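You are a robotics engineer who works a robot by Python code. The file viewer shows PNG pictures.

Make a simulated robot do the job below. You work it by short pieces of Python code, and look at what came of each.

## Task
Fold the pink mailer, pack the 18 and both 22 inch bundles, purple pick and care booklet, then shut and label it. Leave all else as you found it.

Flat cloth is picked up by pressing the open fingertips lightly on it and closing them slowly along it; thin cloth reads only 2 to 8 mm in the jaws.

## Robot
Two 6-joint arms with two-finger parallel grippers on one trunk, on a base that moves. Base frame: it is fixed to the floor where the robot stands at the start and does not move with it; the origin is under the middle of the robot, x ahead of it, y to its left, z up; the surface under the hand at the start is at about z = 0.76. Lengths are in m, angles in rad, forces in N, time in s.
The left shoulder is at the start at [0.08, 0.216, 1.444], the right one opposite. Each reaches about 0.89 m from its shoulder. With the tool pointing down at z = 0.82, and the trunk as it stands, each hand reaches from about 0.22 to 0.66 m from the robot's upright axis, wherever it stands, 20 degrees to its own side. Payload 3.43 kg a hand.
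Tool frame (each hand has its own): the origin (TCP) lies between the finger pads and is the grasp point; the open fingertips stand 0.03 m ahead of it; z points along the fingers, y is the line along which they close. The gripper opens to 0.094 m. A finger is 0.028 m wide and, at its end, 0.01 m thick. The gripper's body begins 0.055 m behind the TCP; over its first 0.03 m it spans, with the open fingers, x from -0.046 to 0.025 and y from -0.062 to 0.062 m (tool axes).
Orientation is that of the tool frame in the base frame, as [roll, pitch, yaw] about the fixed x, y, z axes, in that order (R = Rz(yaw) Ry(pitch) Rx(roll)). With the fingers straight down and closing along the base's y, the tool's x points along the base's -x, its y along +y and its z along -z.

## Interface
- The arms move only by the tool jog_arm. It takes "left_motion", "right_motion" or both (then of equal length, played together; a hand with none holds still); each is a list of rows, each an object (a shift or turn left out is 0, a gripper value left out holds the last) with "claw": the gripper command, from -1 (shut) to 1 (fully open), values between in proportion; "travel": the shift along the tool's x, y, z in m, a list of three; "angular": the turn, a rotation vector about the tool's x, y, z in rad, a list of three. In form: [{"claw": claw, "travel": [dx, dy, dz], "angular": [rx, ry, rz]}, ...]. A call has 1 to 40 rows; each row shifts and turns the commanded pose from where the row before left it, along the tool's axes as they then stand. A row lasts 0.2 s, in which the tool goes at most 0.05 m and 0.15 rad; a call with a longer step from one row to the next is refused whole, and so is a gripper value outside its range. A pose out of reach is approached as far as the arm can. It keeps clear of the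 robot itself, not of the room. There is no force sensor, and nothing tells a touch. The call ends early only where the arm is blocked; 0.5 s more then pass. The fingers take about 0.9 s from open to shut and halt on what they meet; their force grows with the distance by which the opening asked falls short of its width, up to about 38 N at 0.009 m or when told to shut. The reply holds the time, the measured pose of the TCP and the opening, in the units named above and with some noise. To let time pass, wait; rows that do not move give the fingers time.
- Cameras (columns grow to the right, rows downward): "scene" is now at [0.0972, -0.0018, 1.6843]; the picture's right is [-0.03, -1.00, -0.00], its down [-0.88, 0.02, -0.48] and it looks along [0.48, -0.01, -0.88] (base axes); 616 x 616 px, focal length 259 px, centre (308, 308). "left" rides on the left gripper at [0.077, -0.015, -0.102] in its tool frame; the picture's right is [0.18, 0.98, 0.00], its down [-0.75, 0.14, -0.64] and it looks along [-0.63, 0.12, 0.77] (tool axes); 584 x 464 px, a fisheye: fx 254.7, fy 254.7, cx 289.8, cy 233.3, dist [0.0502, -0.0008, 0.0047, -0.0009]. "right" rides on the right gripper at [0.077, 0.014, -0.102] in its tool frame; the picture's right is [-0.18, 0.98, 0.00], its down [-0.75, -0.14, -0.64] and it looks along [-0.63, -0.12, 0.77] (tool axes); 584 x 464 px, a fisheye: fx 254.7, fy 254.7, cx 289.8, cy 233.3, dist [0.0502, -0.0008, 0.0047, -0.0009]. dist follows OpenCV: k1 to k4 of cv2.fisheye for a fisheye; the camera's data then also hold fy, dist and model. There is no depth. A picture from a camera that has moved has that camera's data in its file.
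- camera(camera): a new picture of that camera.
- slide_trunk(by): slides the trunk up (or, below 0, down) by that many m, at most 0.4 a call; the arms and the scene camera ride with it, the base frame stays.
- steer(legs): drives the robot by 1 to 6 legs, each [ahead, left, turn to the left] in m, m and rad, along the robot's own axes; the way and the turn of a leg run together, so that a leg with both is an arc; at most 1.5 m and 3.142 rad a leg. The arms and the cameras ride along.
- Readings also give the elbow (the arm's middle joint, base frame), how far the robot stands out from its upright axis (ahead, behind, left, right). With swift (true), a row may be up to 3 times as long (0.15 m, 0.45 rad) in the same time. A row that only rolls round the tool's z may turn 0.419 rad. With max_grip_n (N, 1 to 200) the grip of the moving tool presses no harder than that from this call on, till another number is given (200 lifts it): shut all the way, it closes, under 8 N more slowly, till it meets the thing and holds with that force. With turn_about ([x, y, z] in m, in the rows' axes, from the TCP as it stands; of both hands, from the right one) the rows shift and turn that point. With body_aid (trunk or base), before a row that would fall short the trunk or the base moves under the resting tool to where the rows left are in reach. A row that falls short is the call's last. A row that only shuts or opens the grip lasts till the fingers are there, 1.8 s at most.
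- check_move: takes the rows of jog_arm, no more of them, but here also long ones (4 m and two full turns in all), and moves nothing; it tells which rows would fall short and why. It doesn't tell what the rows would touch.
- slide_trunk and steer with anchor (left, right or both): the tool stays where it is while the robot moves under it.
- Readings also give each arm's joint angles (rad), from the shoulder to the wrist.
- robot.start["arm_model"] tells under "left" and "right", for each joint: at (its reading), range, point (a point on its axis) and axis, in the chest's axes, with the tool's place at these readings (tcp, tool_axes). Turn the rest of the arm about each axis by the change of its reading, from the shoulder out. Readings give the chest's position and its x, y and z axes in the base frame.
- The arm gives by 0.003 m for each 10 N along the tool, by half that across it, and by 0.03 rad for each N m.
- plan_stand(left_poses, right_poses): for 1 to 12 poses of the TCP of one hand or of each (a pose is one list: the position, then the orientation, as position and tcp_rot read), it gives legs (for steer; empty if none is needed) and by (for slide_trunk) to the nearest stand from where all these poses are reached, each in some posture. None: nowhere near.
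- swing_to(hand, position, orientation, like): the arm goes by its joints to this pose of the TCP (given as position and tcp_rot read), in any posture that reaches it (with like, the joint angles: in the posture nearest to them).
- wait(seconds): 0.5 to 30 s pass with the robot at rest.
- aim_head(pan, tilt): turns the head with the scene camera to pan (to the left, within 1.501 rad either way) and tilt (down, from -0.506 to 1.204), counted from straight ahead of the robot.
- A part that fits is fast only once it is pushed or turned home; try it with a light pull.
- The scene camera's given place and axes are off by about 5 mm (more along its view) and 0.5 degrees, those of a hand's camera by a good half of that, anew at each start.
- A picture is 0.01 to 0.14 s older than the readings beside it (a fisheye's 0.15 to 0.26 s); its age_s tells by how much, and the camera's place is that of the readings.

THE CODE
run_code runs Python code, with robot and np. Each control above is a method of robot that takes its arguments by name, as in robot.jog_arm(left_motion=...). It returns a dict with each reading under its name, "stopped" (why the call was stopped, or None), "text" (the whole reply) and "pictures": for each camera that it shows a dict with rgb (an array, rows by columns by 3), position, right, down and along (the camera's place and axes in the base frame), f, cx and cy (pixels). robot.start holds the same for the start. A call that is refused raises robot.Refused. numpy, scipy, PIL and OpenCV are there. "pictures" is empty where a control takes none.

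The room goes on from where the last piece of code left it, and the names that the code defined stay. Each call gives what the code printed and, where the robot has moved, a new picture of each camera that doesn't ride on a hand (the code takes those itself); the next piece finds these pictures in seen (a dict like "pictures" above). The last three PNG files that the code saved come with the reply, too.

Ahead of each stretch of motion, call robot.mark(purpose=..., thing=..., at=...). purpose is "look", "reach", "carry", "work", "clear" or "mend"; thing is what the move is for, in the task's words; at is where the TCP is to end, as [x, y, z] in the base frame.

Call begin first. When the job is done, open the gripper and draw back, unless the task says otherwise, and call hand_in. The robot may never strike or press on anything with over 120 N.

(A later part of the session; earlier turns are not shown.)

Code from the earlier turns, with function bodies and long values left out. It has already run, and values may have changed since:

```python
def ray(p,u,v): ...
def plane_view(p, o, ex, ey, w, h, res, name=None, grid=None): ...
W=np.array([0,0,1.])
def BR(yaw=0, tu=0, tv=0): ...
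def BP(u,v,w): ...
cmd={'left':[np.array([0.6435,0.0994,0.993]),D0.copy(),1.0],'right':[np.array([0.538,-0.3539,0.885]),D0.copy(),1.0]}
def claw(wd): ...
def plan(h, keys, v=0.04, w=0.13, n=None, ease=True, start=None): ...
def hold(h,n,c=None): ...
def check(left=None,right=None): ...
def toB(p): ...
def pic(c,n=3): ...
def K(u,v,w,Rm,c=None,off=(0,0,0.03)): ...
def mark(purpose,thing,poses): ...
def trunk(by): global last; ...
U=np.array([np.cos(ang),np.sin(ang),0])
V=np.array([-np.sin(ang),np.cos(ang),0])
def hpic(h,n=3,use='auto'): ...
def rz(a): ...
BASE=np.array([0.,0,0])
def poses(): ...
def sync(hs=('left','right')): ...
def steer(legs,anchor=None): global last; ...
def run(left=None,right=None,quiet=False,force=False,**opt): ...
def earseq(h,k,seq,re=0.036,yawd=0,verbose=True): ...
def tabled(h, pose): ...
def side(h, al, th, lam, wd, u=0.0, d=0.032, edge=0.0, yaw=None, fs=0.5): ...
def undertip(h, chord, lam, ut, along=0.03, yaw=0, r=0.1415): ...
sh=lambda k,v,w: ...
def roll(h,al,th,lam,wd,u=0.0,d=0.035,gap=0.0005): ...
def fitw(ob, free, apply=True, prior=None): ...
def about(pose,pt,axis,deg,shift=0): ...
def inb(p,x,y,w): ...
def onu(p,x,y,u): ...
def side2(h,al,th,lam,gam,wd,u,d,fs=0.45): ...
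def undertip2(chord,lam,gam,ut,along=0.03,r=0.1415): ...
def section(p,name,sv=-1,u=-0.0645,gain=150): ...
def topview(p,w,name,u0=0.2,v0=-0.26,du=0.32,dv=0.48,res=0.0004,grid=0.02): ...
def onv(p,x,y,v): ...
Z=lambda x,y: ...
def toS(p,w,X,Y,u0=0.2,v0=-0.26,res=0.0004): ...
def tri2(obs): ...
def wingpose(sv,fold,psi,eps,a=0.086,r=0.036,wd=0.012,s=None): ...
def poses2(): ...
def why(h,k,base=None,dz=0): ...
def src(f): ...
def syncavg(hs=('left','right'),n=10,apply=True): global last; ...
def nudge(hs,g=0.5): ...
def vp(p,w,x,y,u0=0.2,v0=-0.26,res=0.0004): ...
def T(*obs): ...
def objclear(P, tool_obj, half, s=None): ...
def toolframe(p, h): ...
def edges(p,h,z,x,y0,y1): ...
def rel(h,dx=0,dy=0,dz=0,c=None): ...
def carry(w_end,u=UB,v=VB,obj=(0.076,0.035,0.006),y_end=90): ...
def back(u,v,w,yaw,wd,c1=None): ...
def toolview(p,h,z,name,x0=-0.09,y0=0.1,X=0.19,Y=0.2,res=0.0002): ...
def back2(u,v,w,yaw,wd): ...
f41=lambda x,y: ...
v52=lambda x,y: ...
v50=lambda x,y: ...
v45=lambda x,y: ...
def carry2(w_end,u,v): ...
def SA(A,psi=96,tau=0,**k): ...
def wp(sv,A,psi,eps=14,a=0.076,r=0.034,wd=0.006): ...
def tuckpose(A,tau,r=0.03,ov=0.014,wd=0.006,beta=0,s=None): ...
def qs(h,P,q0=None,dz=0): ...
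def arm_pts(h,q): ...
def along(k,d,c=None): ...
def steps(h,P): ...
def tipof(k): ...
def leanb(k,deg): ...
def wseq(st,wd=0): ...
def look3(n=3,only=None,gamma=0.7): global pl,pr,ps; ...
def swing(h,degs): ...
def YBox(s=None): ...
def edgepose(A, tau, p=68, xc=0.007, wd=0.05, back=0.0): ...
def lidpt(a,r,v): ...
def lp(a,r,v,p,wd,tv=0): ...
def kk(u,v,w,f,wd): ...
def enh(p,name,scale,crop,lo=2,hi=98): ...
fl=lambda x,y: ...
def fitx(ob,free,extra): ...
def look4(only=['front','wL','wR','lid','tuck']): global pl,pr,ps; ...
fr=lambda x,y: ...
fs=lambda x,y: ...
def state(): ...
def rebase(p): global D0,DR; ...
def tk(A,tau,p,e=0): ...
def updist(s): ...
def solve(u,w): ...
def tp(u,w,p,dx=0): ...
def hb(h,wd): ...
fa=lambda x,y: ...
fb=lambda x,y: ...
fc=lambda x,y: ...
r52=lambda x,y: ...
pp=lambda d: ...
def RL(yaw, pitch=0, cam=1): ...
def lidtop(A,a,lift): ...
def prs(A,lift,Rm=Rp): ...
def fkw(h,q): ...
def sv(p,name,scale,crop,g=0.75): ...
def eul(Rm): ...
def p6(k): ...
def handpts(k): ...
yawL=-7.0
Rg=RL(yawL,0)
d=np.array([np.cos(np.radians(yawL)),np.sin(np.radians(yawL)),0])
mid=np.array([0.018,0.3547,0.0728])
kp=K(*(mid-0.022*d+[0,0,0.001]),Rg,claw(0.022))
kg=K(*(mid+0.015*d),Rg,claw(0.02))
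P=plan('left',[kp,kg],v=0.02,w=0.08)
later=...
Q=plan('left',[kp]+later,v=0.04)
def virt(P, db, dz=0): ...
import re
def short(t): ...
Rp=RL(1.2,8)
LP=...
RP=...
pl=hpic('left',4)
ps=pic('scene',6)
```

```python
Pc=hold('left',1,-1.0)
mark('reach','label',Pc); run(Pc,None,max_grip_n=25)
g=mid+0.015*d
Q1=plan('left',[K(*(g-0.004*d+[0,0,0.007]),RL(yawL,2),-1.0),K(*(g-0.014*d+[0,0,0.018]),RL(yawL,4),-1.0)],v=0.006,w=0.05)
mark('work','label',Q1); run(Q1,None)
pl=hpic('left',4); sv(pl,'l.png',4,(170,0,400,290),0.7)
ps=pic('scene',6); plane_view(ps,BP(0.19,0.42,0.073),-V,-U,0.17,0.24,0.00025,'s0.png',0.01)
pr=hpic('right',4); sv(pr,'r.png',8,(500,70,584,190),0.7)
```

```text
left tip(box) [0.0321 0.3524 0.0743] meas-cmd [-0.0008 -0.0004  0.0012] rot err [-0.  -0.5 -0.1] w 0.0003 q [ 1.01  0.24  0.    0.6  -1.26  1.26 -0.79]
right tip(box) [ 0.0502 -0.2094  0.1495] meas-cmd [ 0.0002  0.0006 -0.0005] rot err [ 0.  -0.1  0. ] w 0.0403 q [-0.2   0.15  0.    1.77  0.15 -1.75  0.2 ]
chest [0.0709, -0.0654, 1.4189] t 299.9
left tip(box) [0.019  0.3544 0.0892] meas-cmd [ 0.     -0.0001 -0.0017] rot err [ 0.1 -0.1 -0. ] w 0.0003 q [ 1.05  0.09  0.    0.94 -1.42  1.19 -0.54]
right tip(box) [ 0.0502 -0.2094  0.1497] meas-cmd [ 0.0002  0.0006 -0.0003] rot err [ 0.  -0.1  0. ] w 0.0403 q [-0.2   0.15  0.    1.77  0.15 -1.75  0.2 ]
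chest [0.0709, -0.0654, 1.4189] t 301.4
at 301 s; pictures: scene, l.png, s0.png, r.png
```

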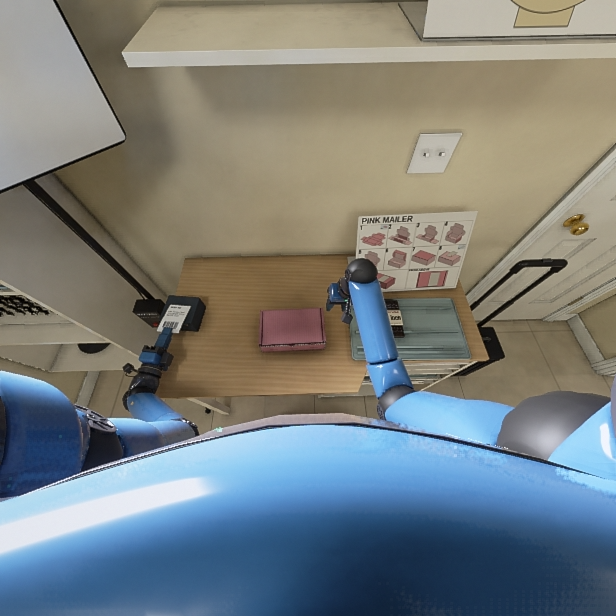

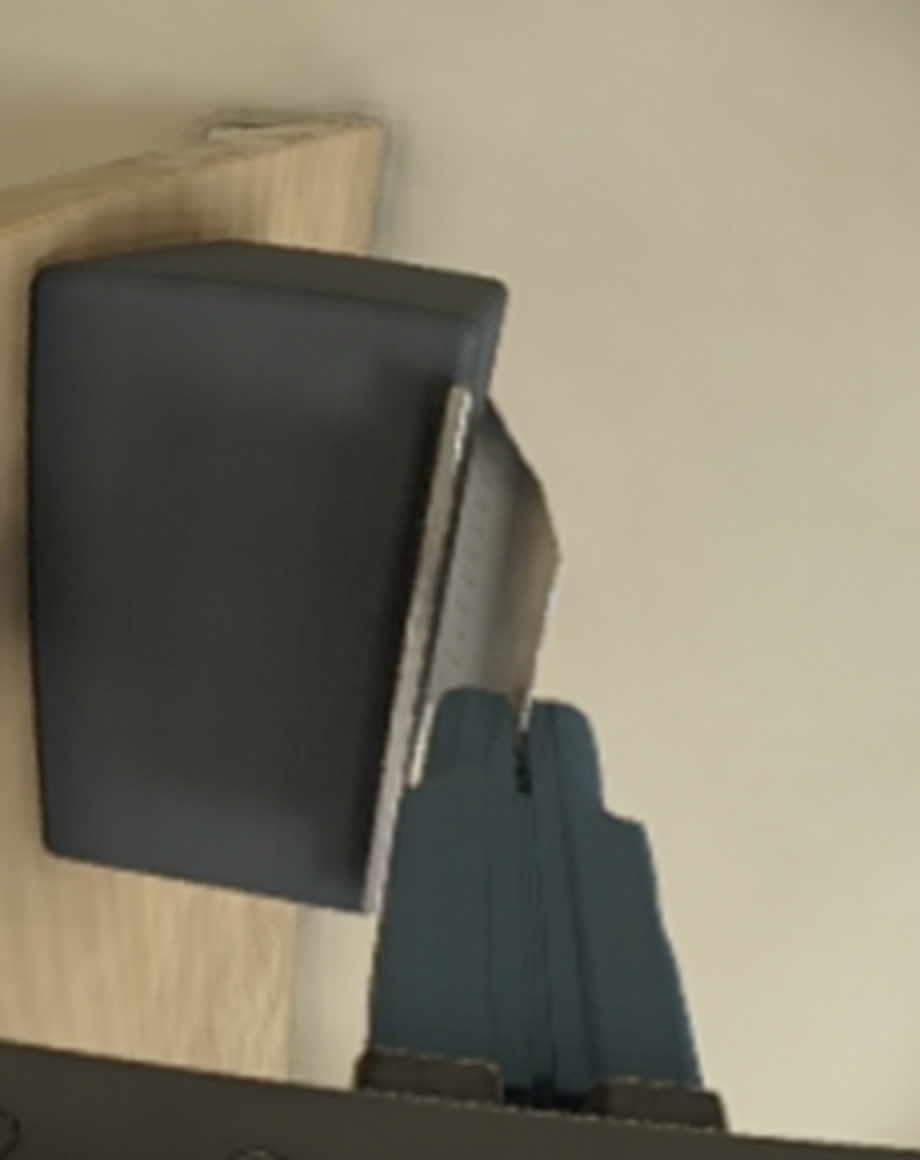

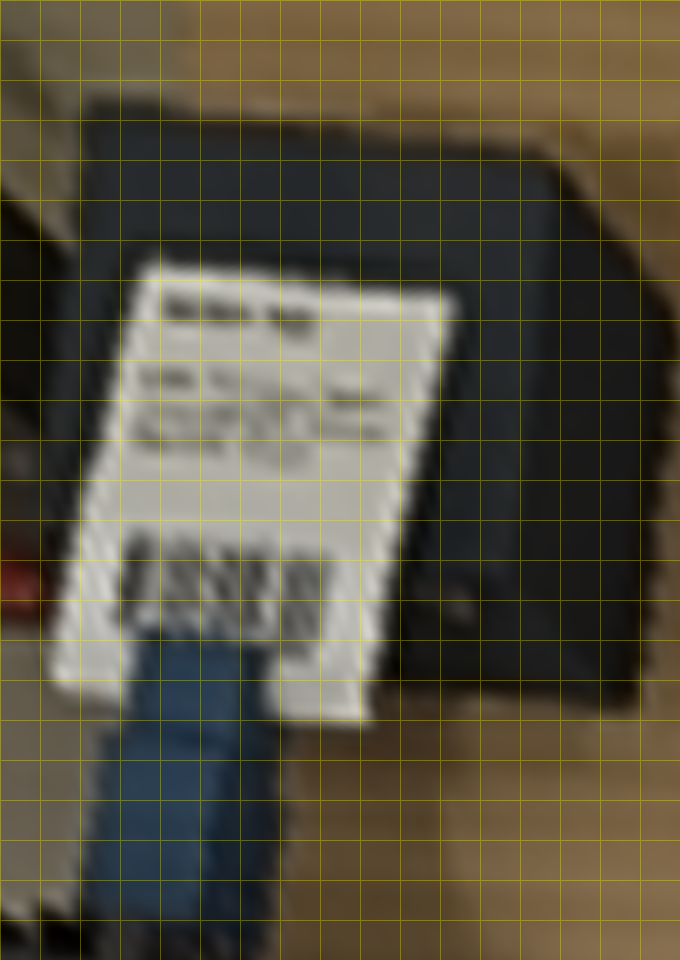

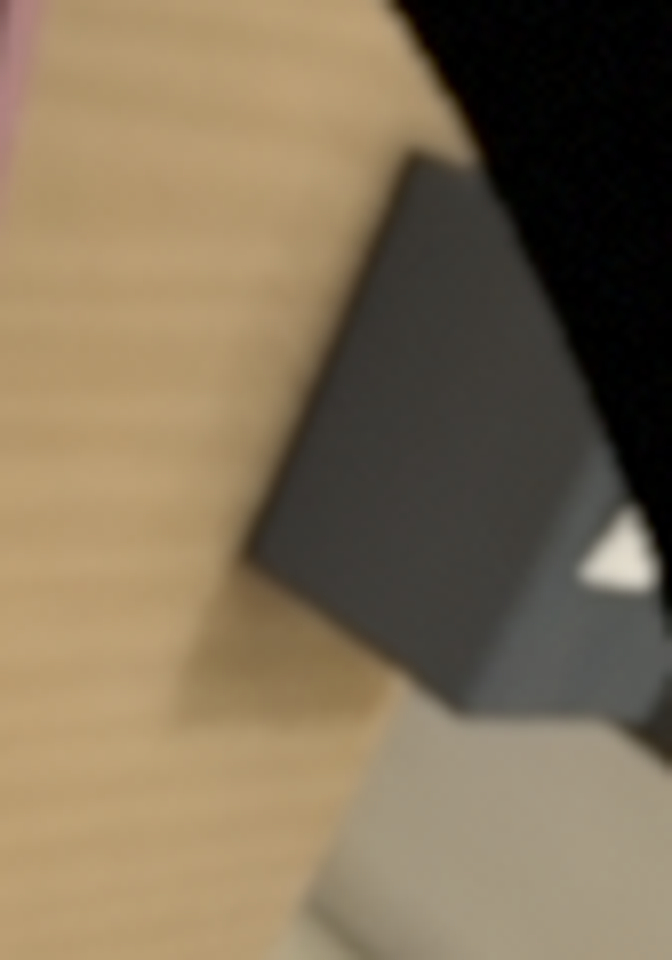

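```python
robot.mark(purpose='carry',thing='label',at=[float(x) for x in cmd['left'][0]+[0,0,0.055]])
trunk(0.055)
pl=hpic('left',4); sv(pl,'l.png',4,(150,0,400,290),0.7)
ps=pic('scene',6); sv(ps,'s0.png',9,(130,275,240,385),0.8)
pr=hpic('right',4); sv(pr,'r.png',2,None,0.7)
```

```text
trunk dz 0.05549999999999988 None
left tip(box) [0.018  0.355  0.1456] meas-cmd [-0.001   0.0005 -0.0008] rot err [ 0.1 -0.1 -0.1] w 0.0003 q [ 1.05  0.1   0.    0.94 -1.42  1.2  -0.55]
right tip(box) [ 0.0516 -0.2104  0.2049] meas-cmd [ 0.0016 -0.0004 -0.0006] rot err [-0.  -0.1  0. ] w 0.0403 q [-0.2   0.15  0.    1.76  0.15 -1.74  0.2 ]
chest [0.0717, -0.0656, 1.4744] t 302.6
at 303 s; pictures: scene, l.png, s0.png, r.png
```

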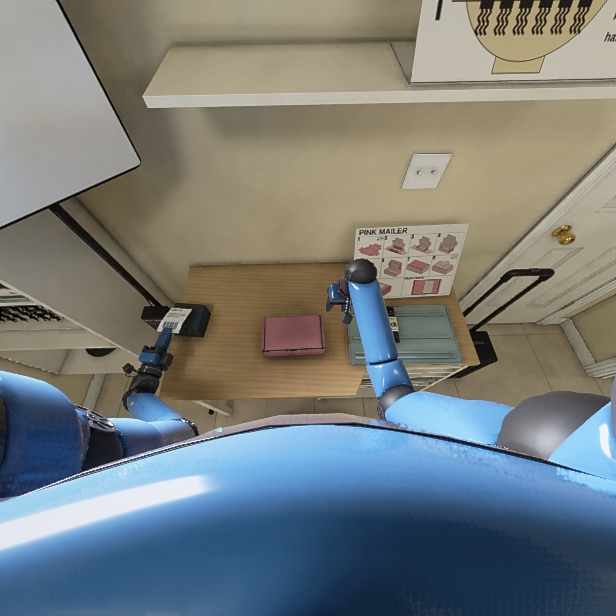

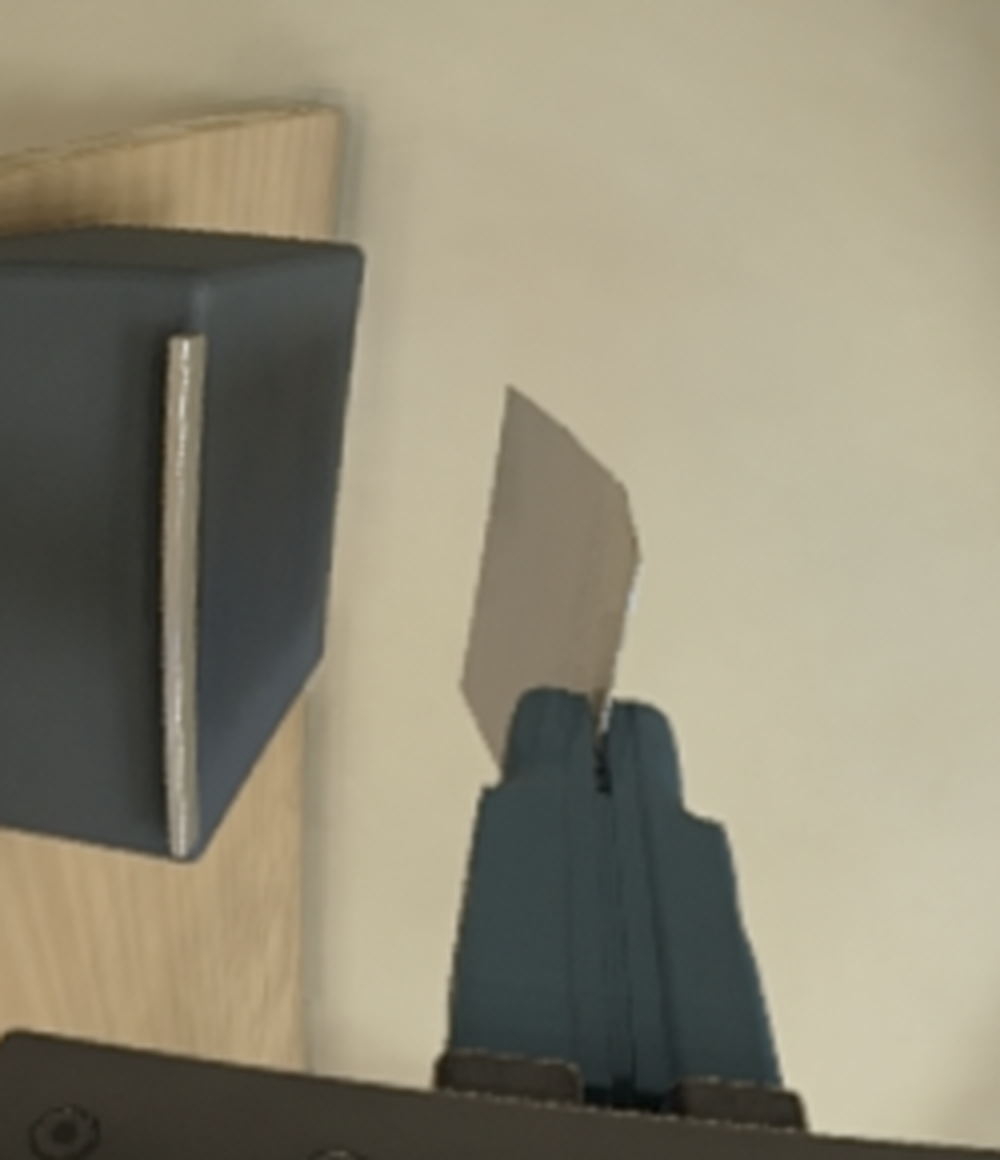

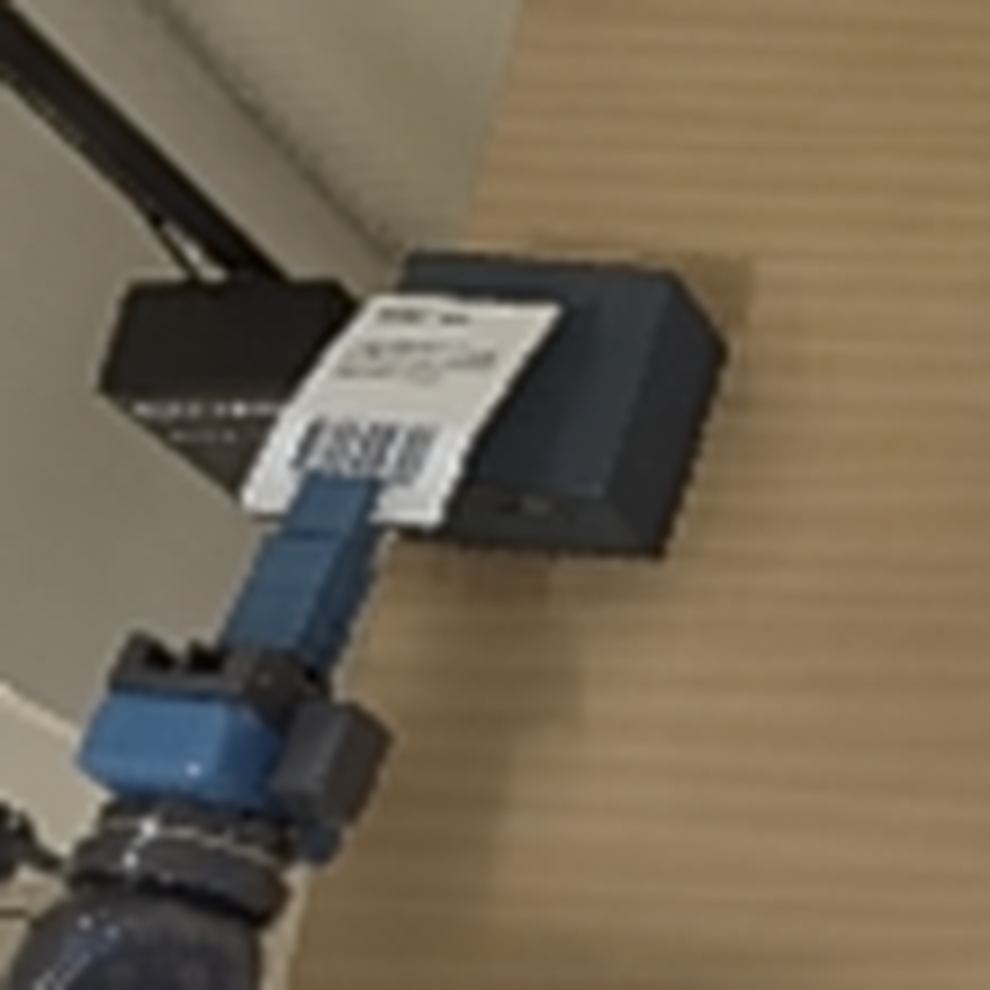

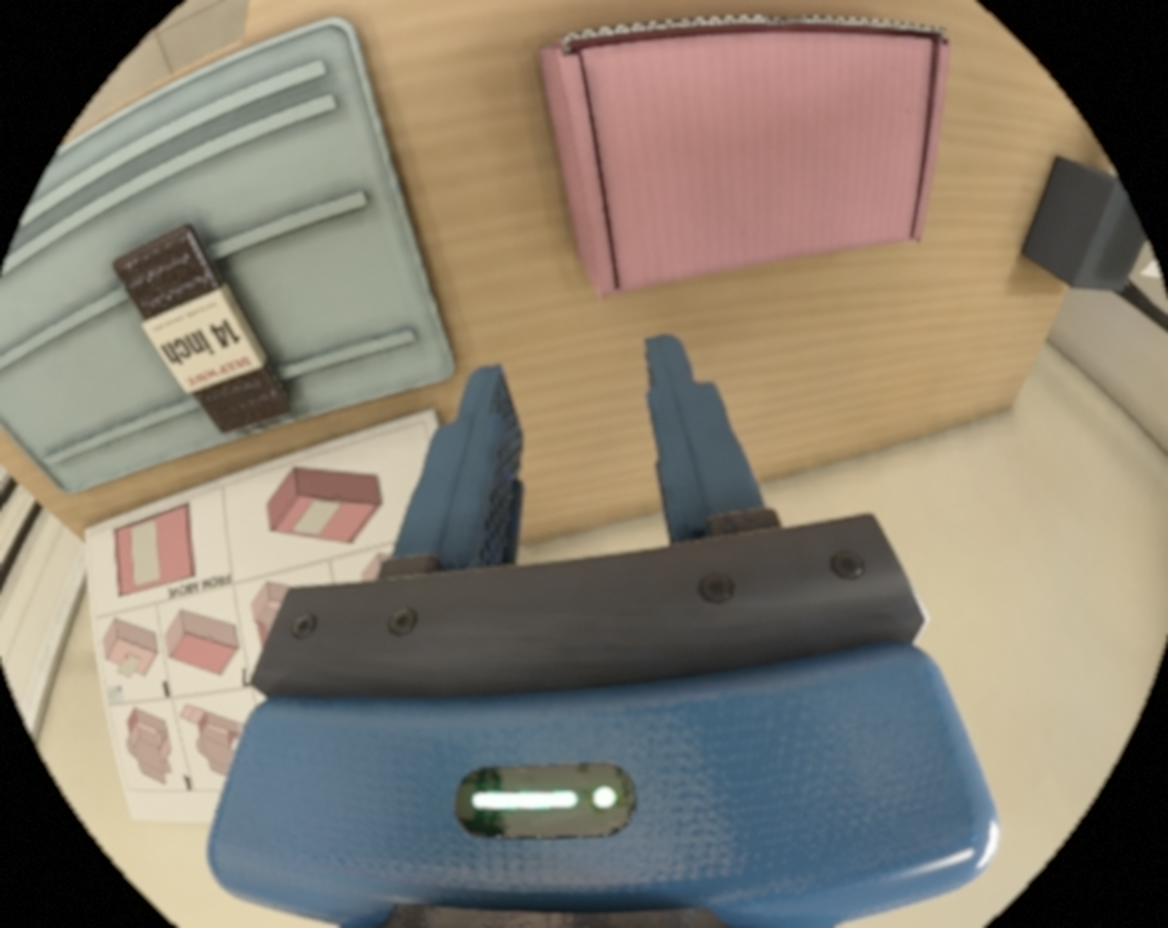

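```python
FL=T((pl,(277.5,96.3)),(ps,(171.3,307.6))); FR=T((pl,(265.3,171.3)),(ps,(192.2,308.8))); NL2=T((pl,(310,138.8)),(ps,(157,331.4)))
t,Rm=toolframe(pl,'left')
for n_,x in (('FL',FL),('FR',FR),('NL',NL2)): print(n_,x,np.round(Rm.T@(BP(*x)-t),4))
print(np.linalg.norm(FL-FR))
Rp=RL(1.2,4)
LP=[K(0.015,0.3,0.148,RL(-6,4)),K(0.005,0.15,0.145,RL(-3,4)),K(-0.005,0.0,0.14,Rp),K(-0.012,-0.084,0.125,Rp)]
Q=plan('left',LP,v=0.04)
Z=[K(-0.012,-0.084,0.095,Rp),K(-0.012,-0.084,0.082,Rp),K(-0.045,-0.084,0.082,Rp),K(-0.05,0.0,0.09,Rp),K(-0.05,0.1,0.12,Rp)]
Z=[(k[0],k[1],-1) for k in Z]
print(len(Q),check(Q+Z,None)); 
for q,e in qs('left',Q+Z): print(np.round(q,2),round(e,4))
```

```text
FL [0.1156 0.3814 0.1198] [ 0.0387 -0.0196  0.1244]
FR [0.1102 0.3055 0.1186] [-0.0372 -0.0211  0.1286]
NL [0.0097 0.3951 0.1459] [ 0.039  -0.0009  0.0161]
0.0761013140491017
13 left hand would fall short: row 5, 6, 7, 8, 9, 10, 11, 12, 13, 14, 15, 16, 17, 18 (row 5: the arm would meet the robot's body; short by 0.027 m and 0.017 rad; another posture of the arm reaches the last pose; with body_aid the robot looks for a place from which the rows are in reach)
[ 1.03  0.04  0.    1.01 -1.41  1.17 -0.53] 0.0
[ 0.97 -0.05  0.    1.12 -1.38  1.11 -0.52] 0.0
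[ 0.89 -0.14  0.    1.21 -1.33  1.02 -0.54] 0.0
[ 0.77 -0.23  0.    1.28 -1.23  0.92 -0.6 ] 0.0
[ 0.62 -0.3   0.    1.33 -1.09  0.8  -0.7 ] 0.0
[ 0.42 -0.35  0.    1.37 -0.84  0.66 -0.88] 0.0
[ 0.16 -0.38  0.    1.38 -0.38  0.53 -1.25] 0.0
[-0.14 -0.39  0.    1.38  0.28  0.52 -1.8 ] 0.0
[-0.43 -0.36  0.    1.36  0.78  0.65 -2.21] 0.0
[-0.65 -0.31  0.    1.32  1.05  0.8  -2.4 ] 0.0
[-0.82 -0.25  0.    1.25  1.19  0.93 -2.48] 0.0
[-0.93 -0.18  0.    1.16  1.26  1.02 -2.5 ] 0.0
[-0.97 -0.14  0.    1.12  1.28  1.06 -2.5 ] 0.0
[-0.97 -0.06  0.    0.9   1.22  1.1  -2.35] 0.0
[-0.97 -0.01  0.    0.79  1.19  1.12 -2.28] 0.0
[-1.1  -0.06  0.    0.84  1.29  1.21 -2.32] 0.0
[-0.86 -0.27  0.    1.07  1.1   1.04 -2.27] 0.0
[-0.06 -0.45  0.    1.31  0.14  0.64 -1.68] 0.0
at 303 s; pictures: scene
```

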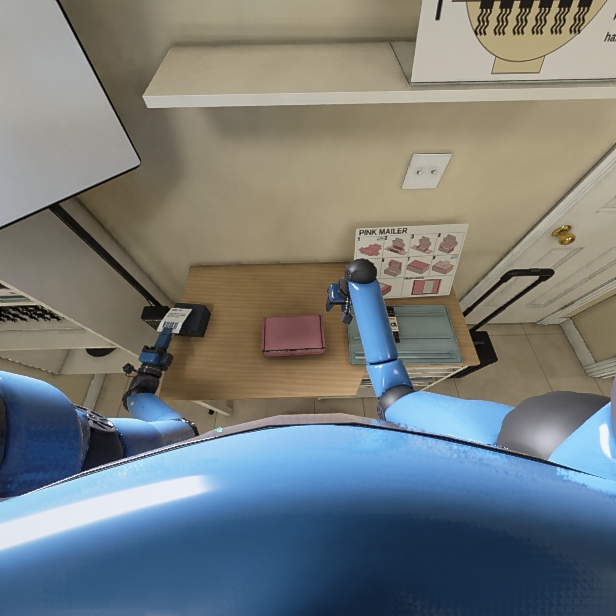

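```python
for um,wm in ((0.02,0.13),(0.035,0.13),(0.05,0.13),(0.035,0.12)):
  for pit in (4,8):
    Rp=RL(1.2,pit)
    LP=[K(0.02+um*0.2,0.28,0.143,RL(-6,4)),K(um,0.13,wm,RL(-3,(4+pit)/2)),K(um*0.5,0.0,wm-0.005,Rp),K(-0.012,-0.084,0.118,Rp)]
    Q=plan('left',LP,v=0.04)
    Z=[K(-0.012,-0.084,0.095,Rp),K(-0.012,-0.084,0.082,Rp),K(-0.045,-0.084,0.082,Rp),K(-0.045,-0.03,0.085,Rp),K(-0.03,0.1,0.10,Rp)]
    Z=[(k[0],k[1],-1) for k in Z]
    print(um,wm,pit,len(Q),short(check(Q+Z,None)), min(q[1] for q,e in qs('left',Q+Z)).round(2))
```

```text
0.02 0.13 4 13 ok -0.36
0.02 0.13 8 13 ok -0.4
0.035 0.13 4 13 ok -0.36
0.035 0.13 8 13 ok -0.4
0.05 0.13 4 13 ok -0.36
0.05 0.13 8 13 ok -0.4
0.035 0.12 4 13 ok -0.36
0.035 0.12 8 13 ok -0.4
at 303 s; pictures: scene
```

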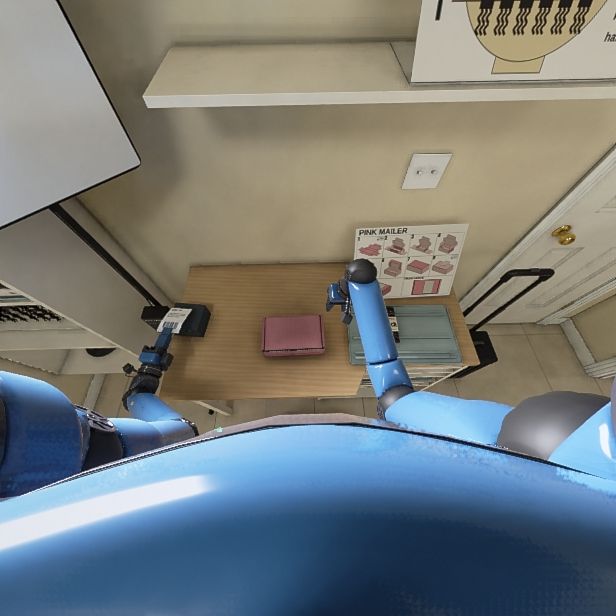

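```python
Rp=RL(1.2,5)
LP=[K(0.024,0.28,0.143,RL(-6,4)),K(0.028,0.13,0.132,RL(-3,4)),K(0.012,0.0,0.125,Rp),K(-0.0125,-0.085,0.108,Rp)]
Q=plan('left',LP,v=0.03)
print(len(Q),check(Q,None),steps('left',Q))
mark('carry','label',Q); run(Q,None)
pl=hpic('left',4); sv(pl,'l.png',4,(150,0,400,290),0.7)
ps=pic('scene',8); sv(ps,'s0.png',11,(250,295,340,385),0.8)
pr=hpic('right',4); sv(pr,'r.png',5,(260,0,490,170),0.7)
```

```text
17 every row is in reach (np.float64(0.029), 0.022)
left tip(box) [-0.0123 -0.0851  0.1068] meas-cmd [ 0.0002 -0.0001 -0.0012] rot err [-0.3 -0.2 -0. ] w 0.0003 q [-0.97 -0.1   0.    1.02  1.27  1.07 -2.44]
right tip(box) [ 0.051  -0.209   0.2045] meas-cmd [ 0.0009  0.001  -0.001 ] rot err [ 0.  -0.1  0. ] w 0.0403 q [-0.2   0.15  0.    1.77  0.15 -1.75  0.2 ]
chest [0.0716, -0.066, 1.4745] t 306.5
at 307 s; pictures: scene, l.png, s0.png, r.png
```

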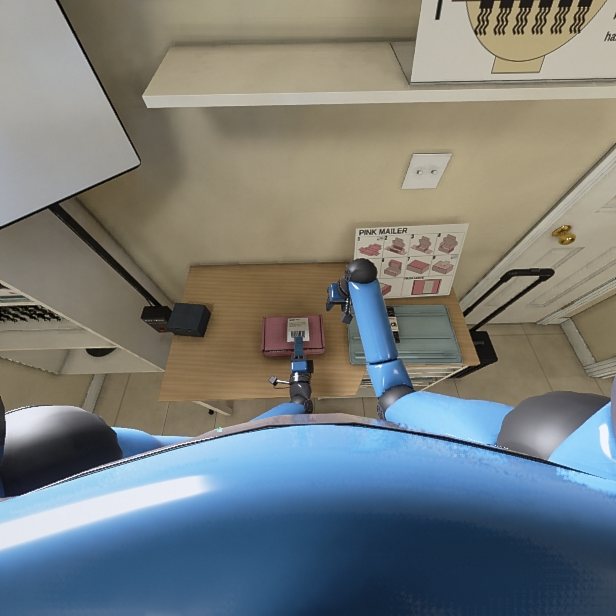

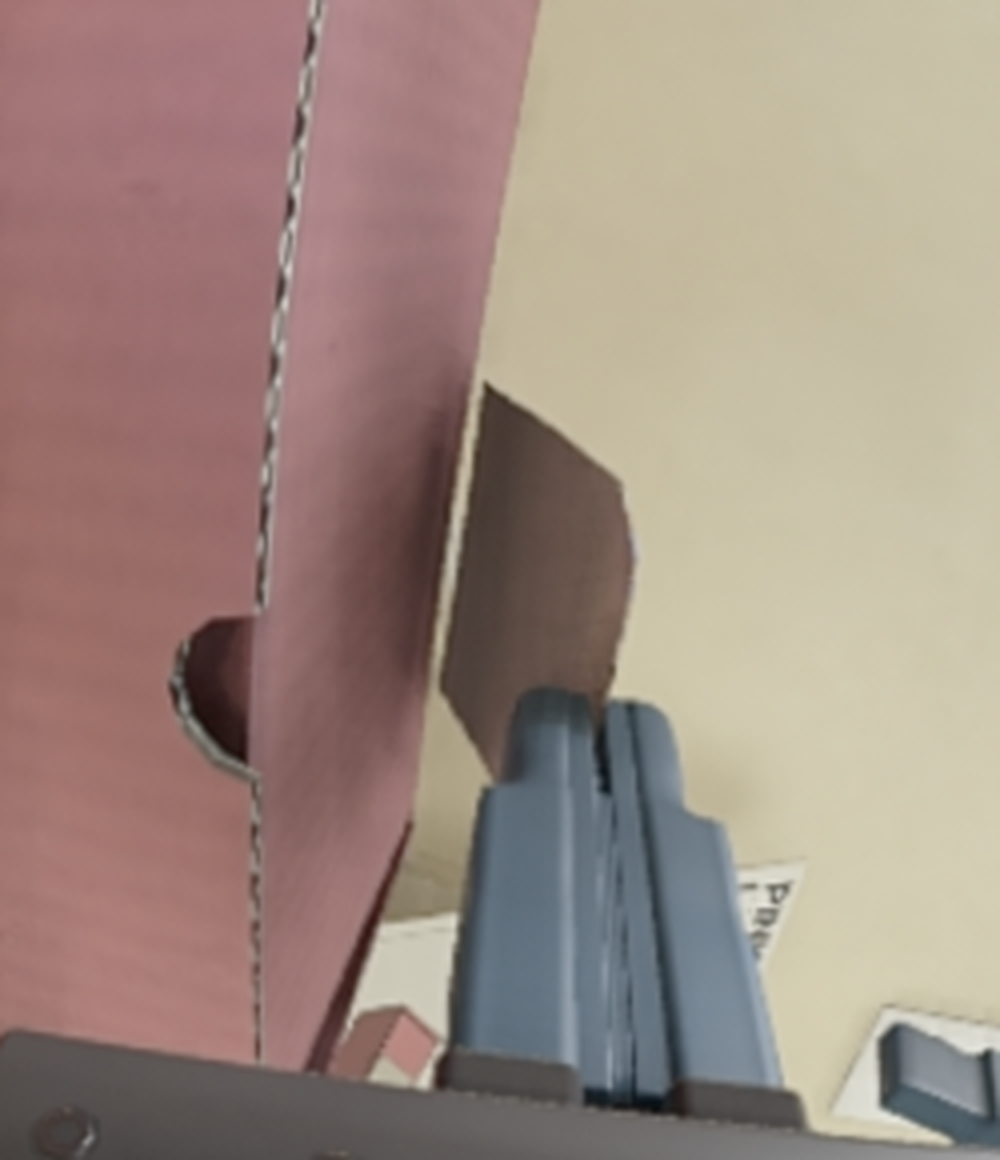

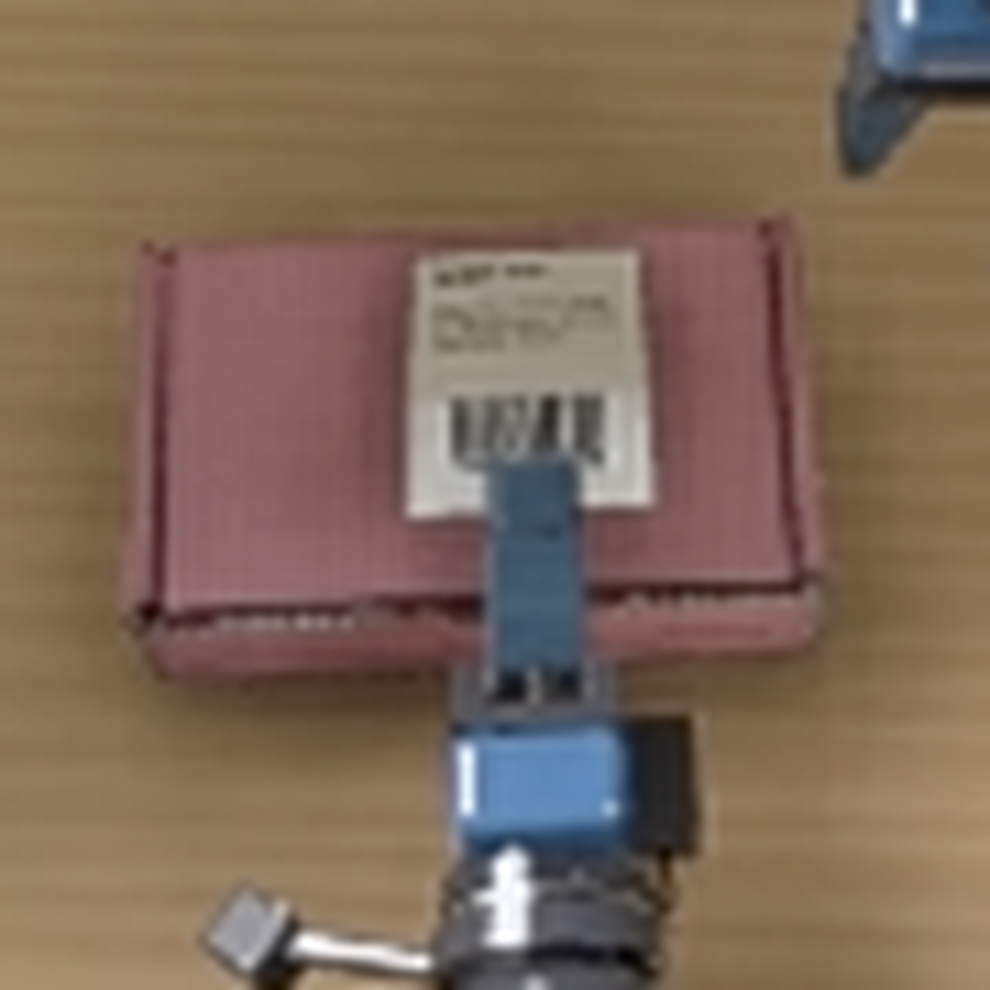

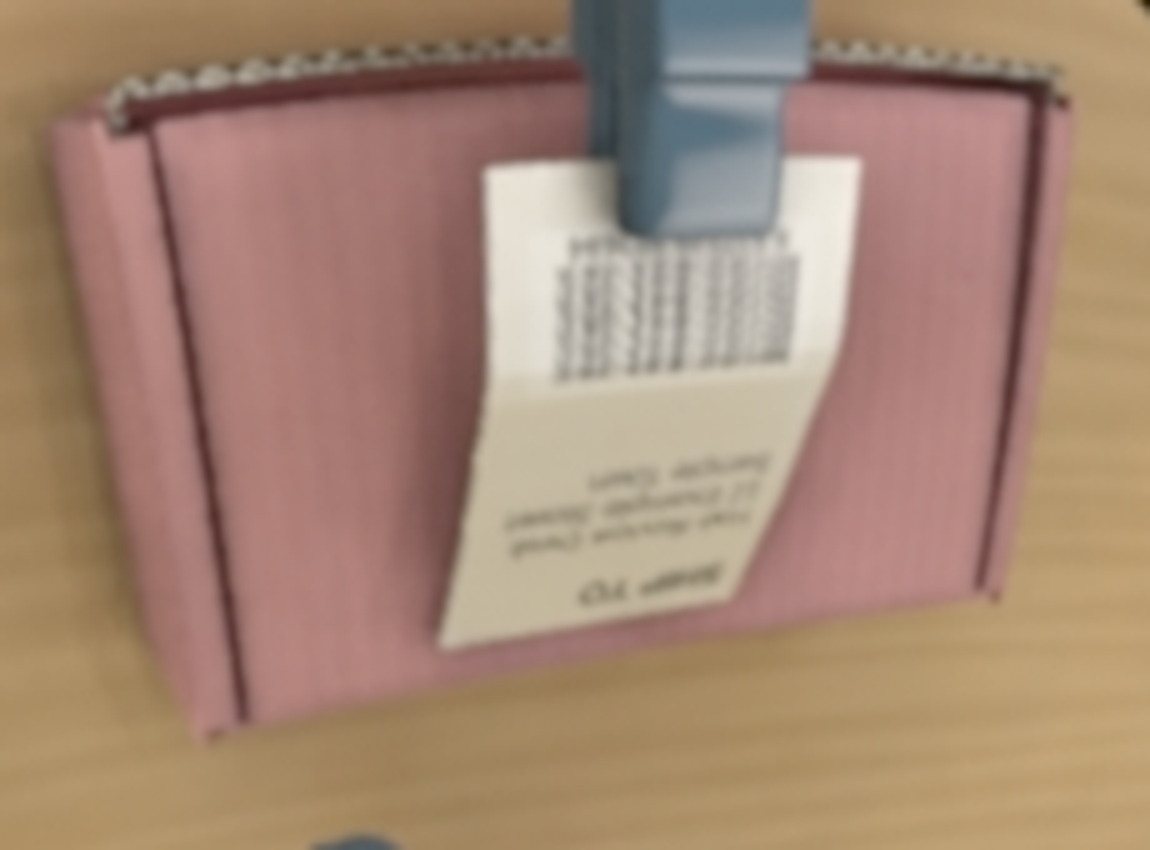

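```python
print('FL',T((pr,(406.6,120)),(pl,(271.5,95.3)),(ps,(287.8,318.3))),'FR',T((pr,(347.6,130)),(pl,(260.3,172)),(ps,(307.8,317.6))))
print('FL',T((pr,(406.6,120)),(pl,(271.5,95.3))),'FR',T((pr,(347.6,130)),(pl,(260.3,172))))
print('NL',T((pr,(432.2,31.4)),(ps,(287,342))),'NR',T((pr,(356.6,33.2)),(ps,(309.5,341.1))))
def onw(p,uv,w):
    o=np.array(p['position']); dd=ray(p,*uv); dd=dd[1] if isinstance(dd,tuple) else dd
    a=toB(o); b=toB(o+dd)-a; return np.round(a+b*(w-a[2])/b[2],4)
for w in (0.064,0.066):
    C4=[onw(pr,uv,w) for uv in ((310,144.4),(455,118.4),(291.4,25),(466,18.6))]; print(w,C4,np.mean(C4,0))
print('scene',[onw(ps,(250+x/11,295+y/11),0.065) for x,y in ((762,226),(178,247),(792,578),(166,607))])
print('hinge right from left cam',T((pl,(150+411/4,822/4)),(pr,(310,144.4))))
plane_view(pl,BP(-0.036,0.0,0.13),-V,-W,0.2,0.09,0.0002,'l2.png',0.005)
plane_view(pr,BP(0.12,0.08,0.066),-V,-U,0.29,0.19,0.00025,'r.png',0.01);
```

```text
FL [ 0.0821 -0.0449  0.0736] FR [ 0.0837 -0.121   0.0733]
FL [ 0.081  -0.045   0.0737] FR [ 0.0832 -0.121   0.0733]
NL [-0.0255 -0.0457  0.1066] NR [-0.0245 -0.1239  0.1083]
0.064 [array([ 0.097, -0.164,  0.064]), array([0.0918, 0.0455, 0.064 ]), array([-0.0341, -0.167 ,  0.064 ]), array([-0.0403,  0.0383,  0.064 ])] [ 0.0286 -0.0618  0.064 ]
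0.066 [array([ 0.096 , -0.1644,  0.066 ]), array([0.0907, 0.0435, 0.066 ]), array([-0.0341, -0.1674,  0.066 ]), array([-0.0403,  0.0363,  0.066 ])] [ 0.028075 -0.063     0.066   ]
scene [array([ 0.0962, -0.1653,  0.065 ]), array([0.0936, 0.0392, 0.065 ]), array([-0.034 , -0.1692,  0.065 ]), array([-0.0384,  0.0361,  0.065 ])]
hinge right from left cam [ 0.0929 -0.1663  0.0696]
at 307 s; pictures: l2.png, r.png
```

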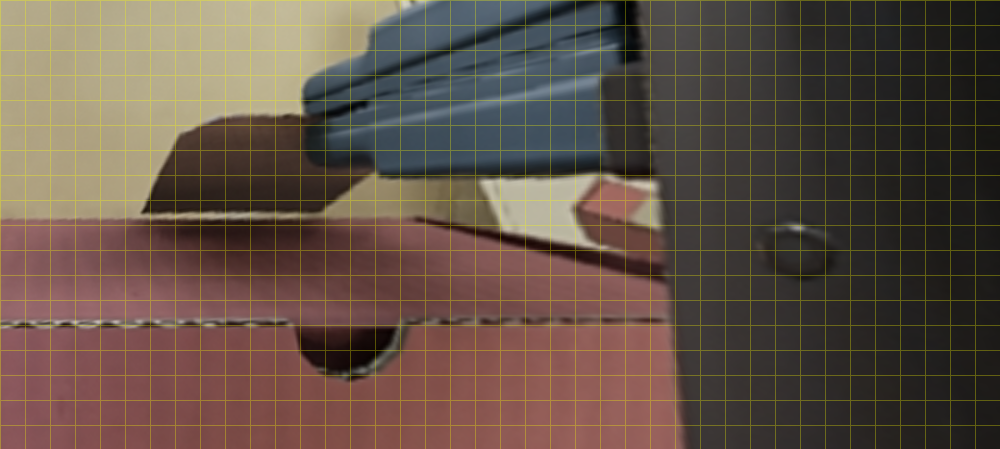

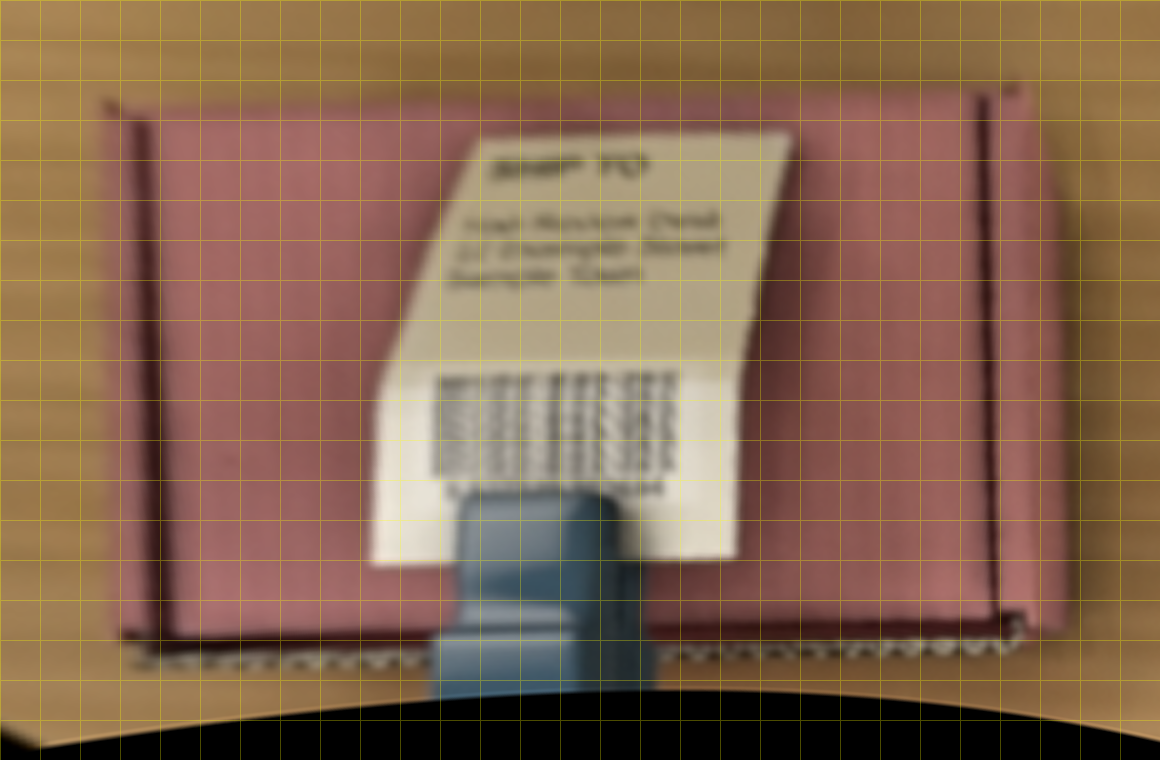

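```python
Rp=RL(1.4,5); Rv=rz(1.4)@BR(0,0,0)
A=plan('left',[K(-0.0092,-0.0848,0.101,Rp),K(-0.0105,-0.0848,0.092,Rp),K(-0.012,-0.0848,0.084,Rp)],n=8)
B=plan('right',[K(0.062,-0.14,0.16,rz(1.4)@BR(0,-4,-5),claw(0.036)),K(0.068,-0.083,0.098,Rv,claw(0.034))],n=8)
print(check(A,B),steps('left',A),steps('right',B))
print(check(None,B+[K(0.068,-0.083,0.062,Rv,claw(0.034)),K(-0.01,-0.085,0.062,Rv,claw(0.034))]))
mark('carry','label',A); run(A,B)
pl=hpic('left',4); sv(pl,'l.png',4,(150,0,400,290),0.7)
ps=pic('scene',8); sv(ps,'s0.png',11,(250,295,340,385),0.8)
pr=hpic('right',4); plane_view(pr,BP(0.12,0.08,0.066),-V,-U,0.29,0.19,0.00025,'r.png',0.01);
```

```text
every row is in reach (np.float64(0.004), 0.002) (np.float64(0.027), 0.035)
every row is in reach
left tip(box) [-0.0118 -0.0848  0.0826] meas-cmd [ 0.0002  0.0001 -0.0014] rot err [-0.3 -0.2 -0.2] w 0.0003 q [-0.97 -0.03  0.    0.83  1.21  1.1  -2.31]
right tip(box) [ 0.068  -0.0857  0.0969] meas-cmd [-0.     -0.0026 -0.0011] rot err [-0.1 -0.  -0.1] w 0.0343 q [-0.51  0.47  0.    0.98 -0.   -1.45  0.48]
chest [0.0714, -0.0661, 1.4745] t 308.8
at 309 s; pictures: scene, l.png, s0.png, r.png
```

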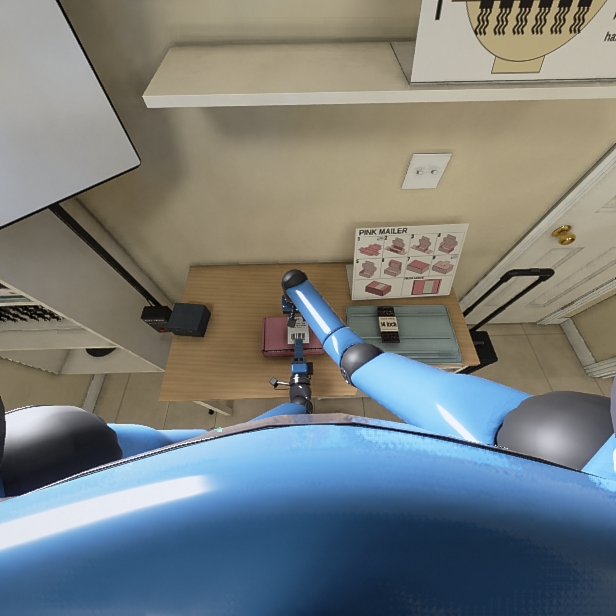

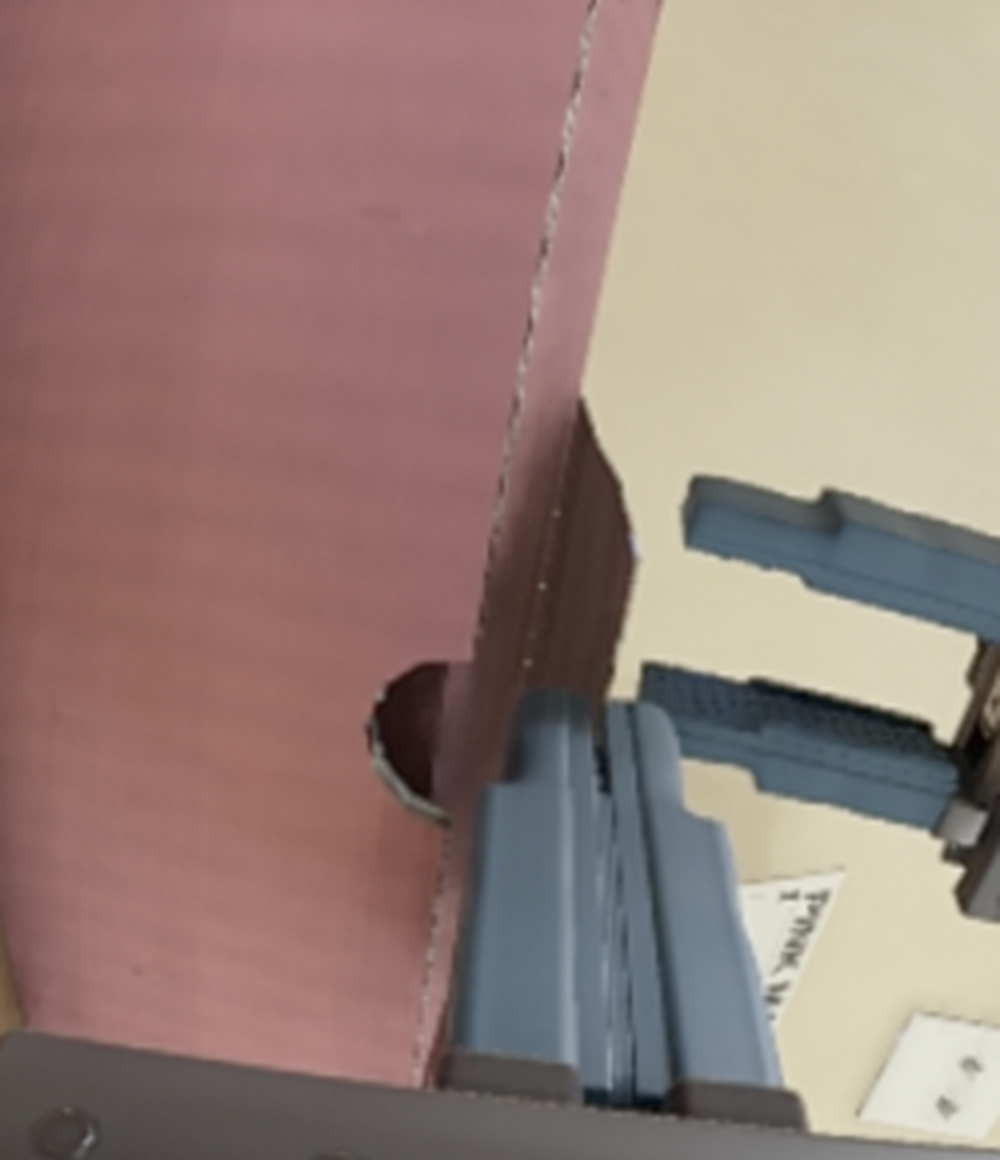

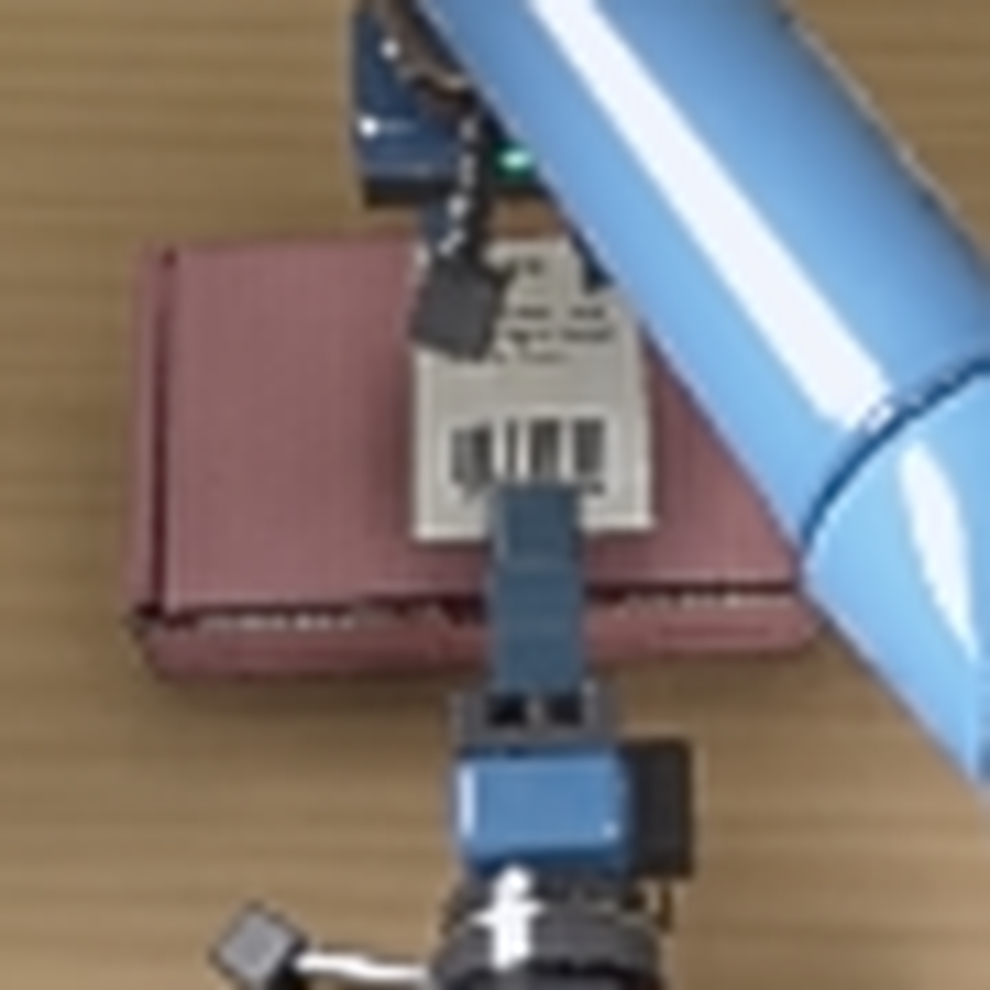

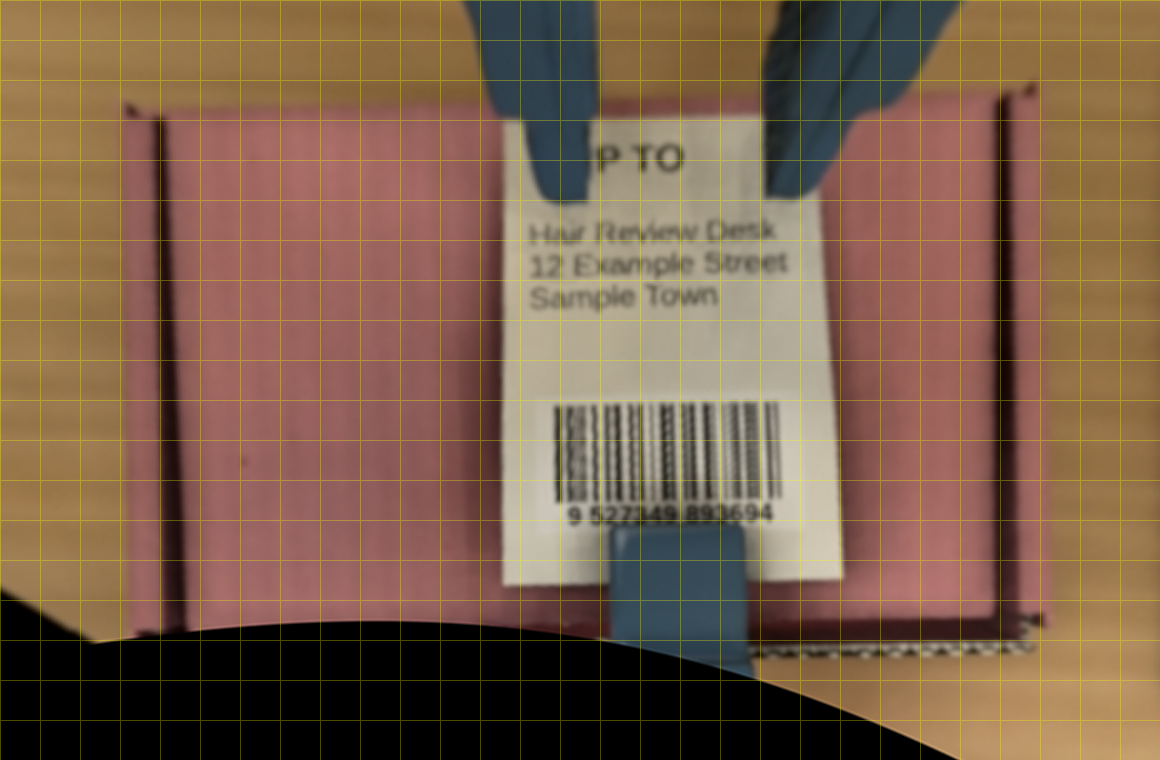

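```python
A=plan('left',[K(-0.0148,-0.0848,0.084,Rp)],n=2)
B=plan('right',[K(0.067,-0.083,0.075,Rv),K(0.067,-0.083,0.0635,Rv)],n=7); B+=[B[-1]]
mark('work','label',B); run(A,B)
pl=hpic('left',4); sv(pl,'l.png',4,(150,0,400,290),0.7)
pr=hpic('right',4,use='meas'); plane_view(pr,BP(0.12,0.08,0.066),-V,-U,0.29,0.19,0.00025,'r.png',0.01);
```

```text
left tip(box) [-0.0141 -0.0838  0.0845] meas-cmd [0.0007 0.0012 0.0005] rot err [-0.1 -0.1 -0.2] w 0.0003 q [-0.97 -0.03  0.    0.84  1.22  1.1  -2.32]
right tip(box) [ 0.0682 -0.0822  0.0692] meas-cmd [0.0012 0.0008 0.0057] rot err [ 0.  -0.1 -0.1] w 0.0343 q [-0.51  0.51  0.    0.82 -0.   -1.33  0.48]
chest [0.0696, -0.0665, 1.4742] t 310.5
at 311 s; pictures: scene, l.png, r.png
```

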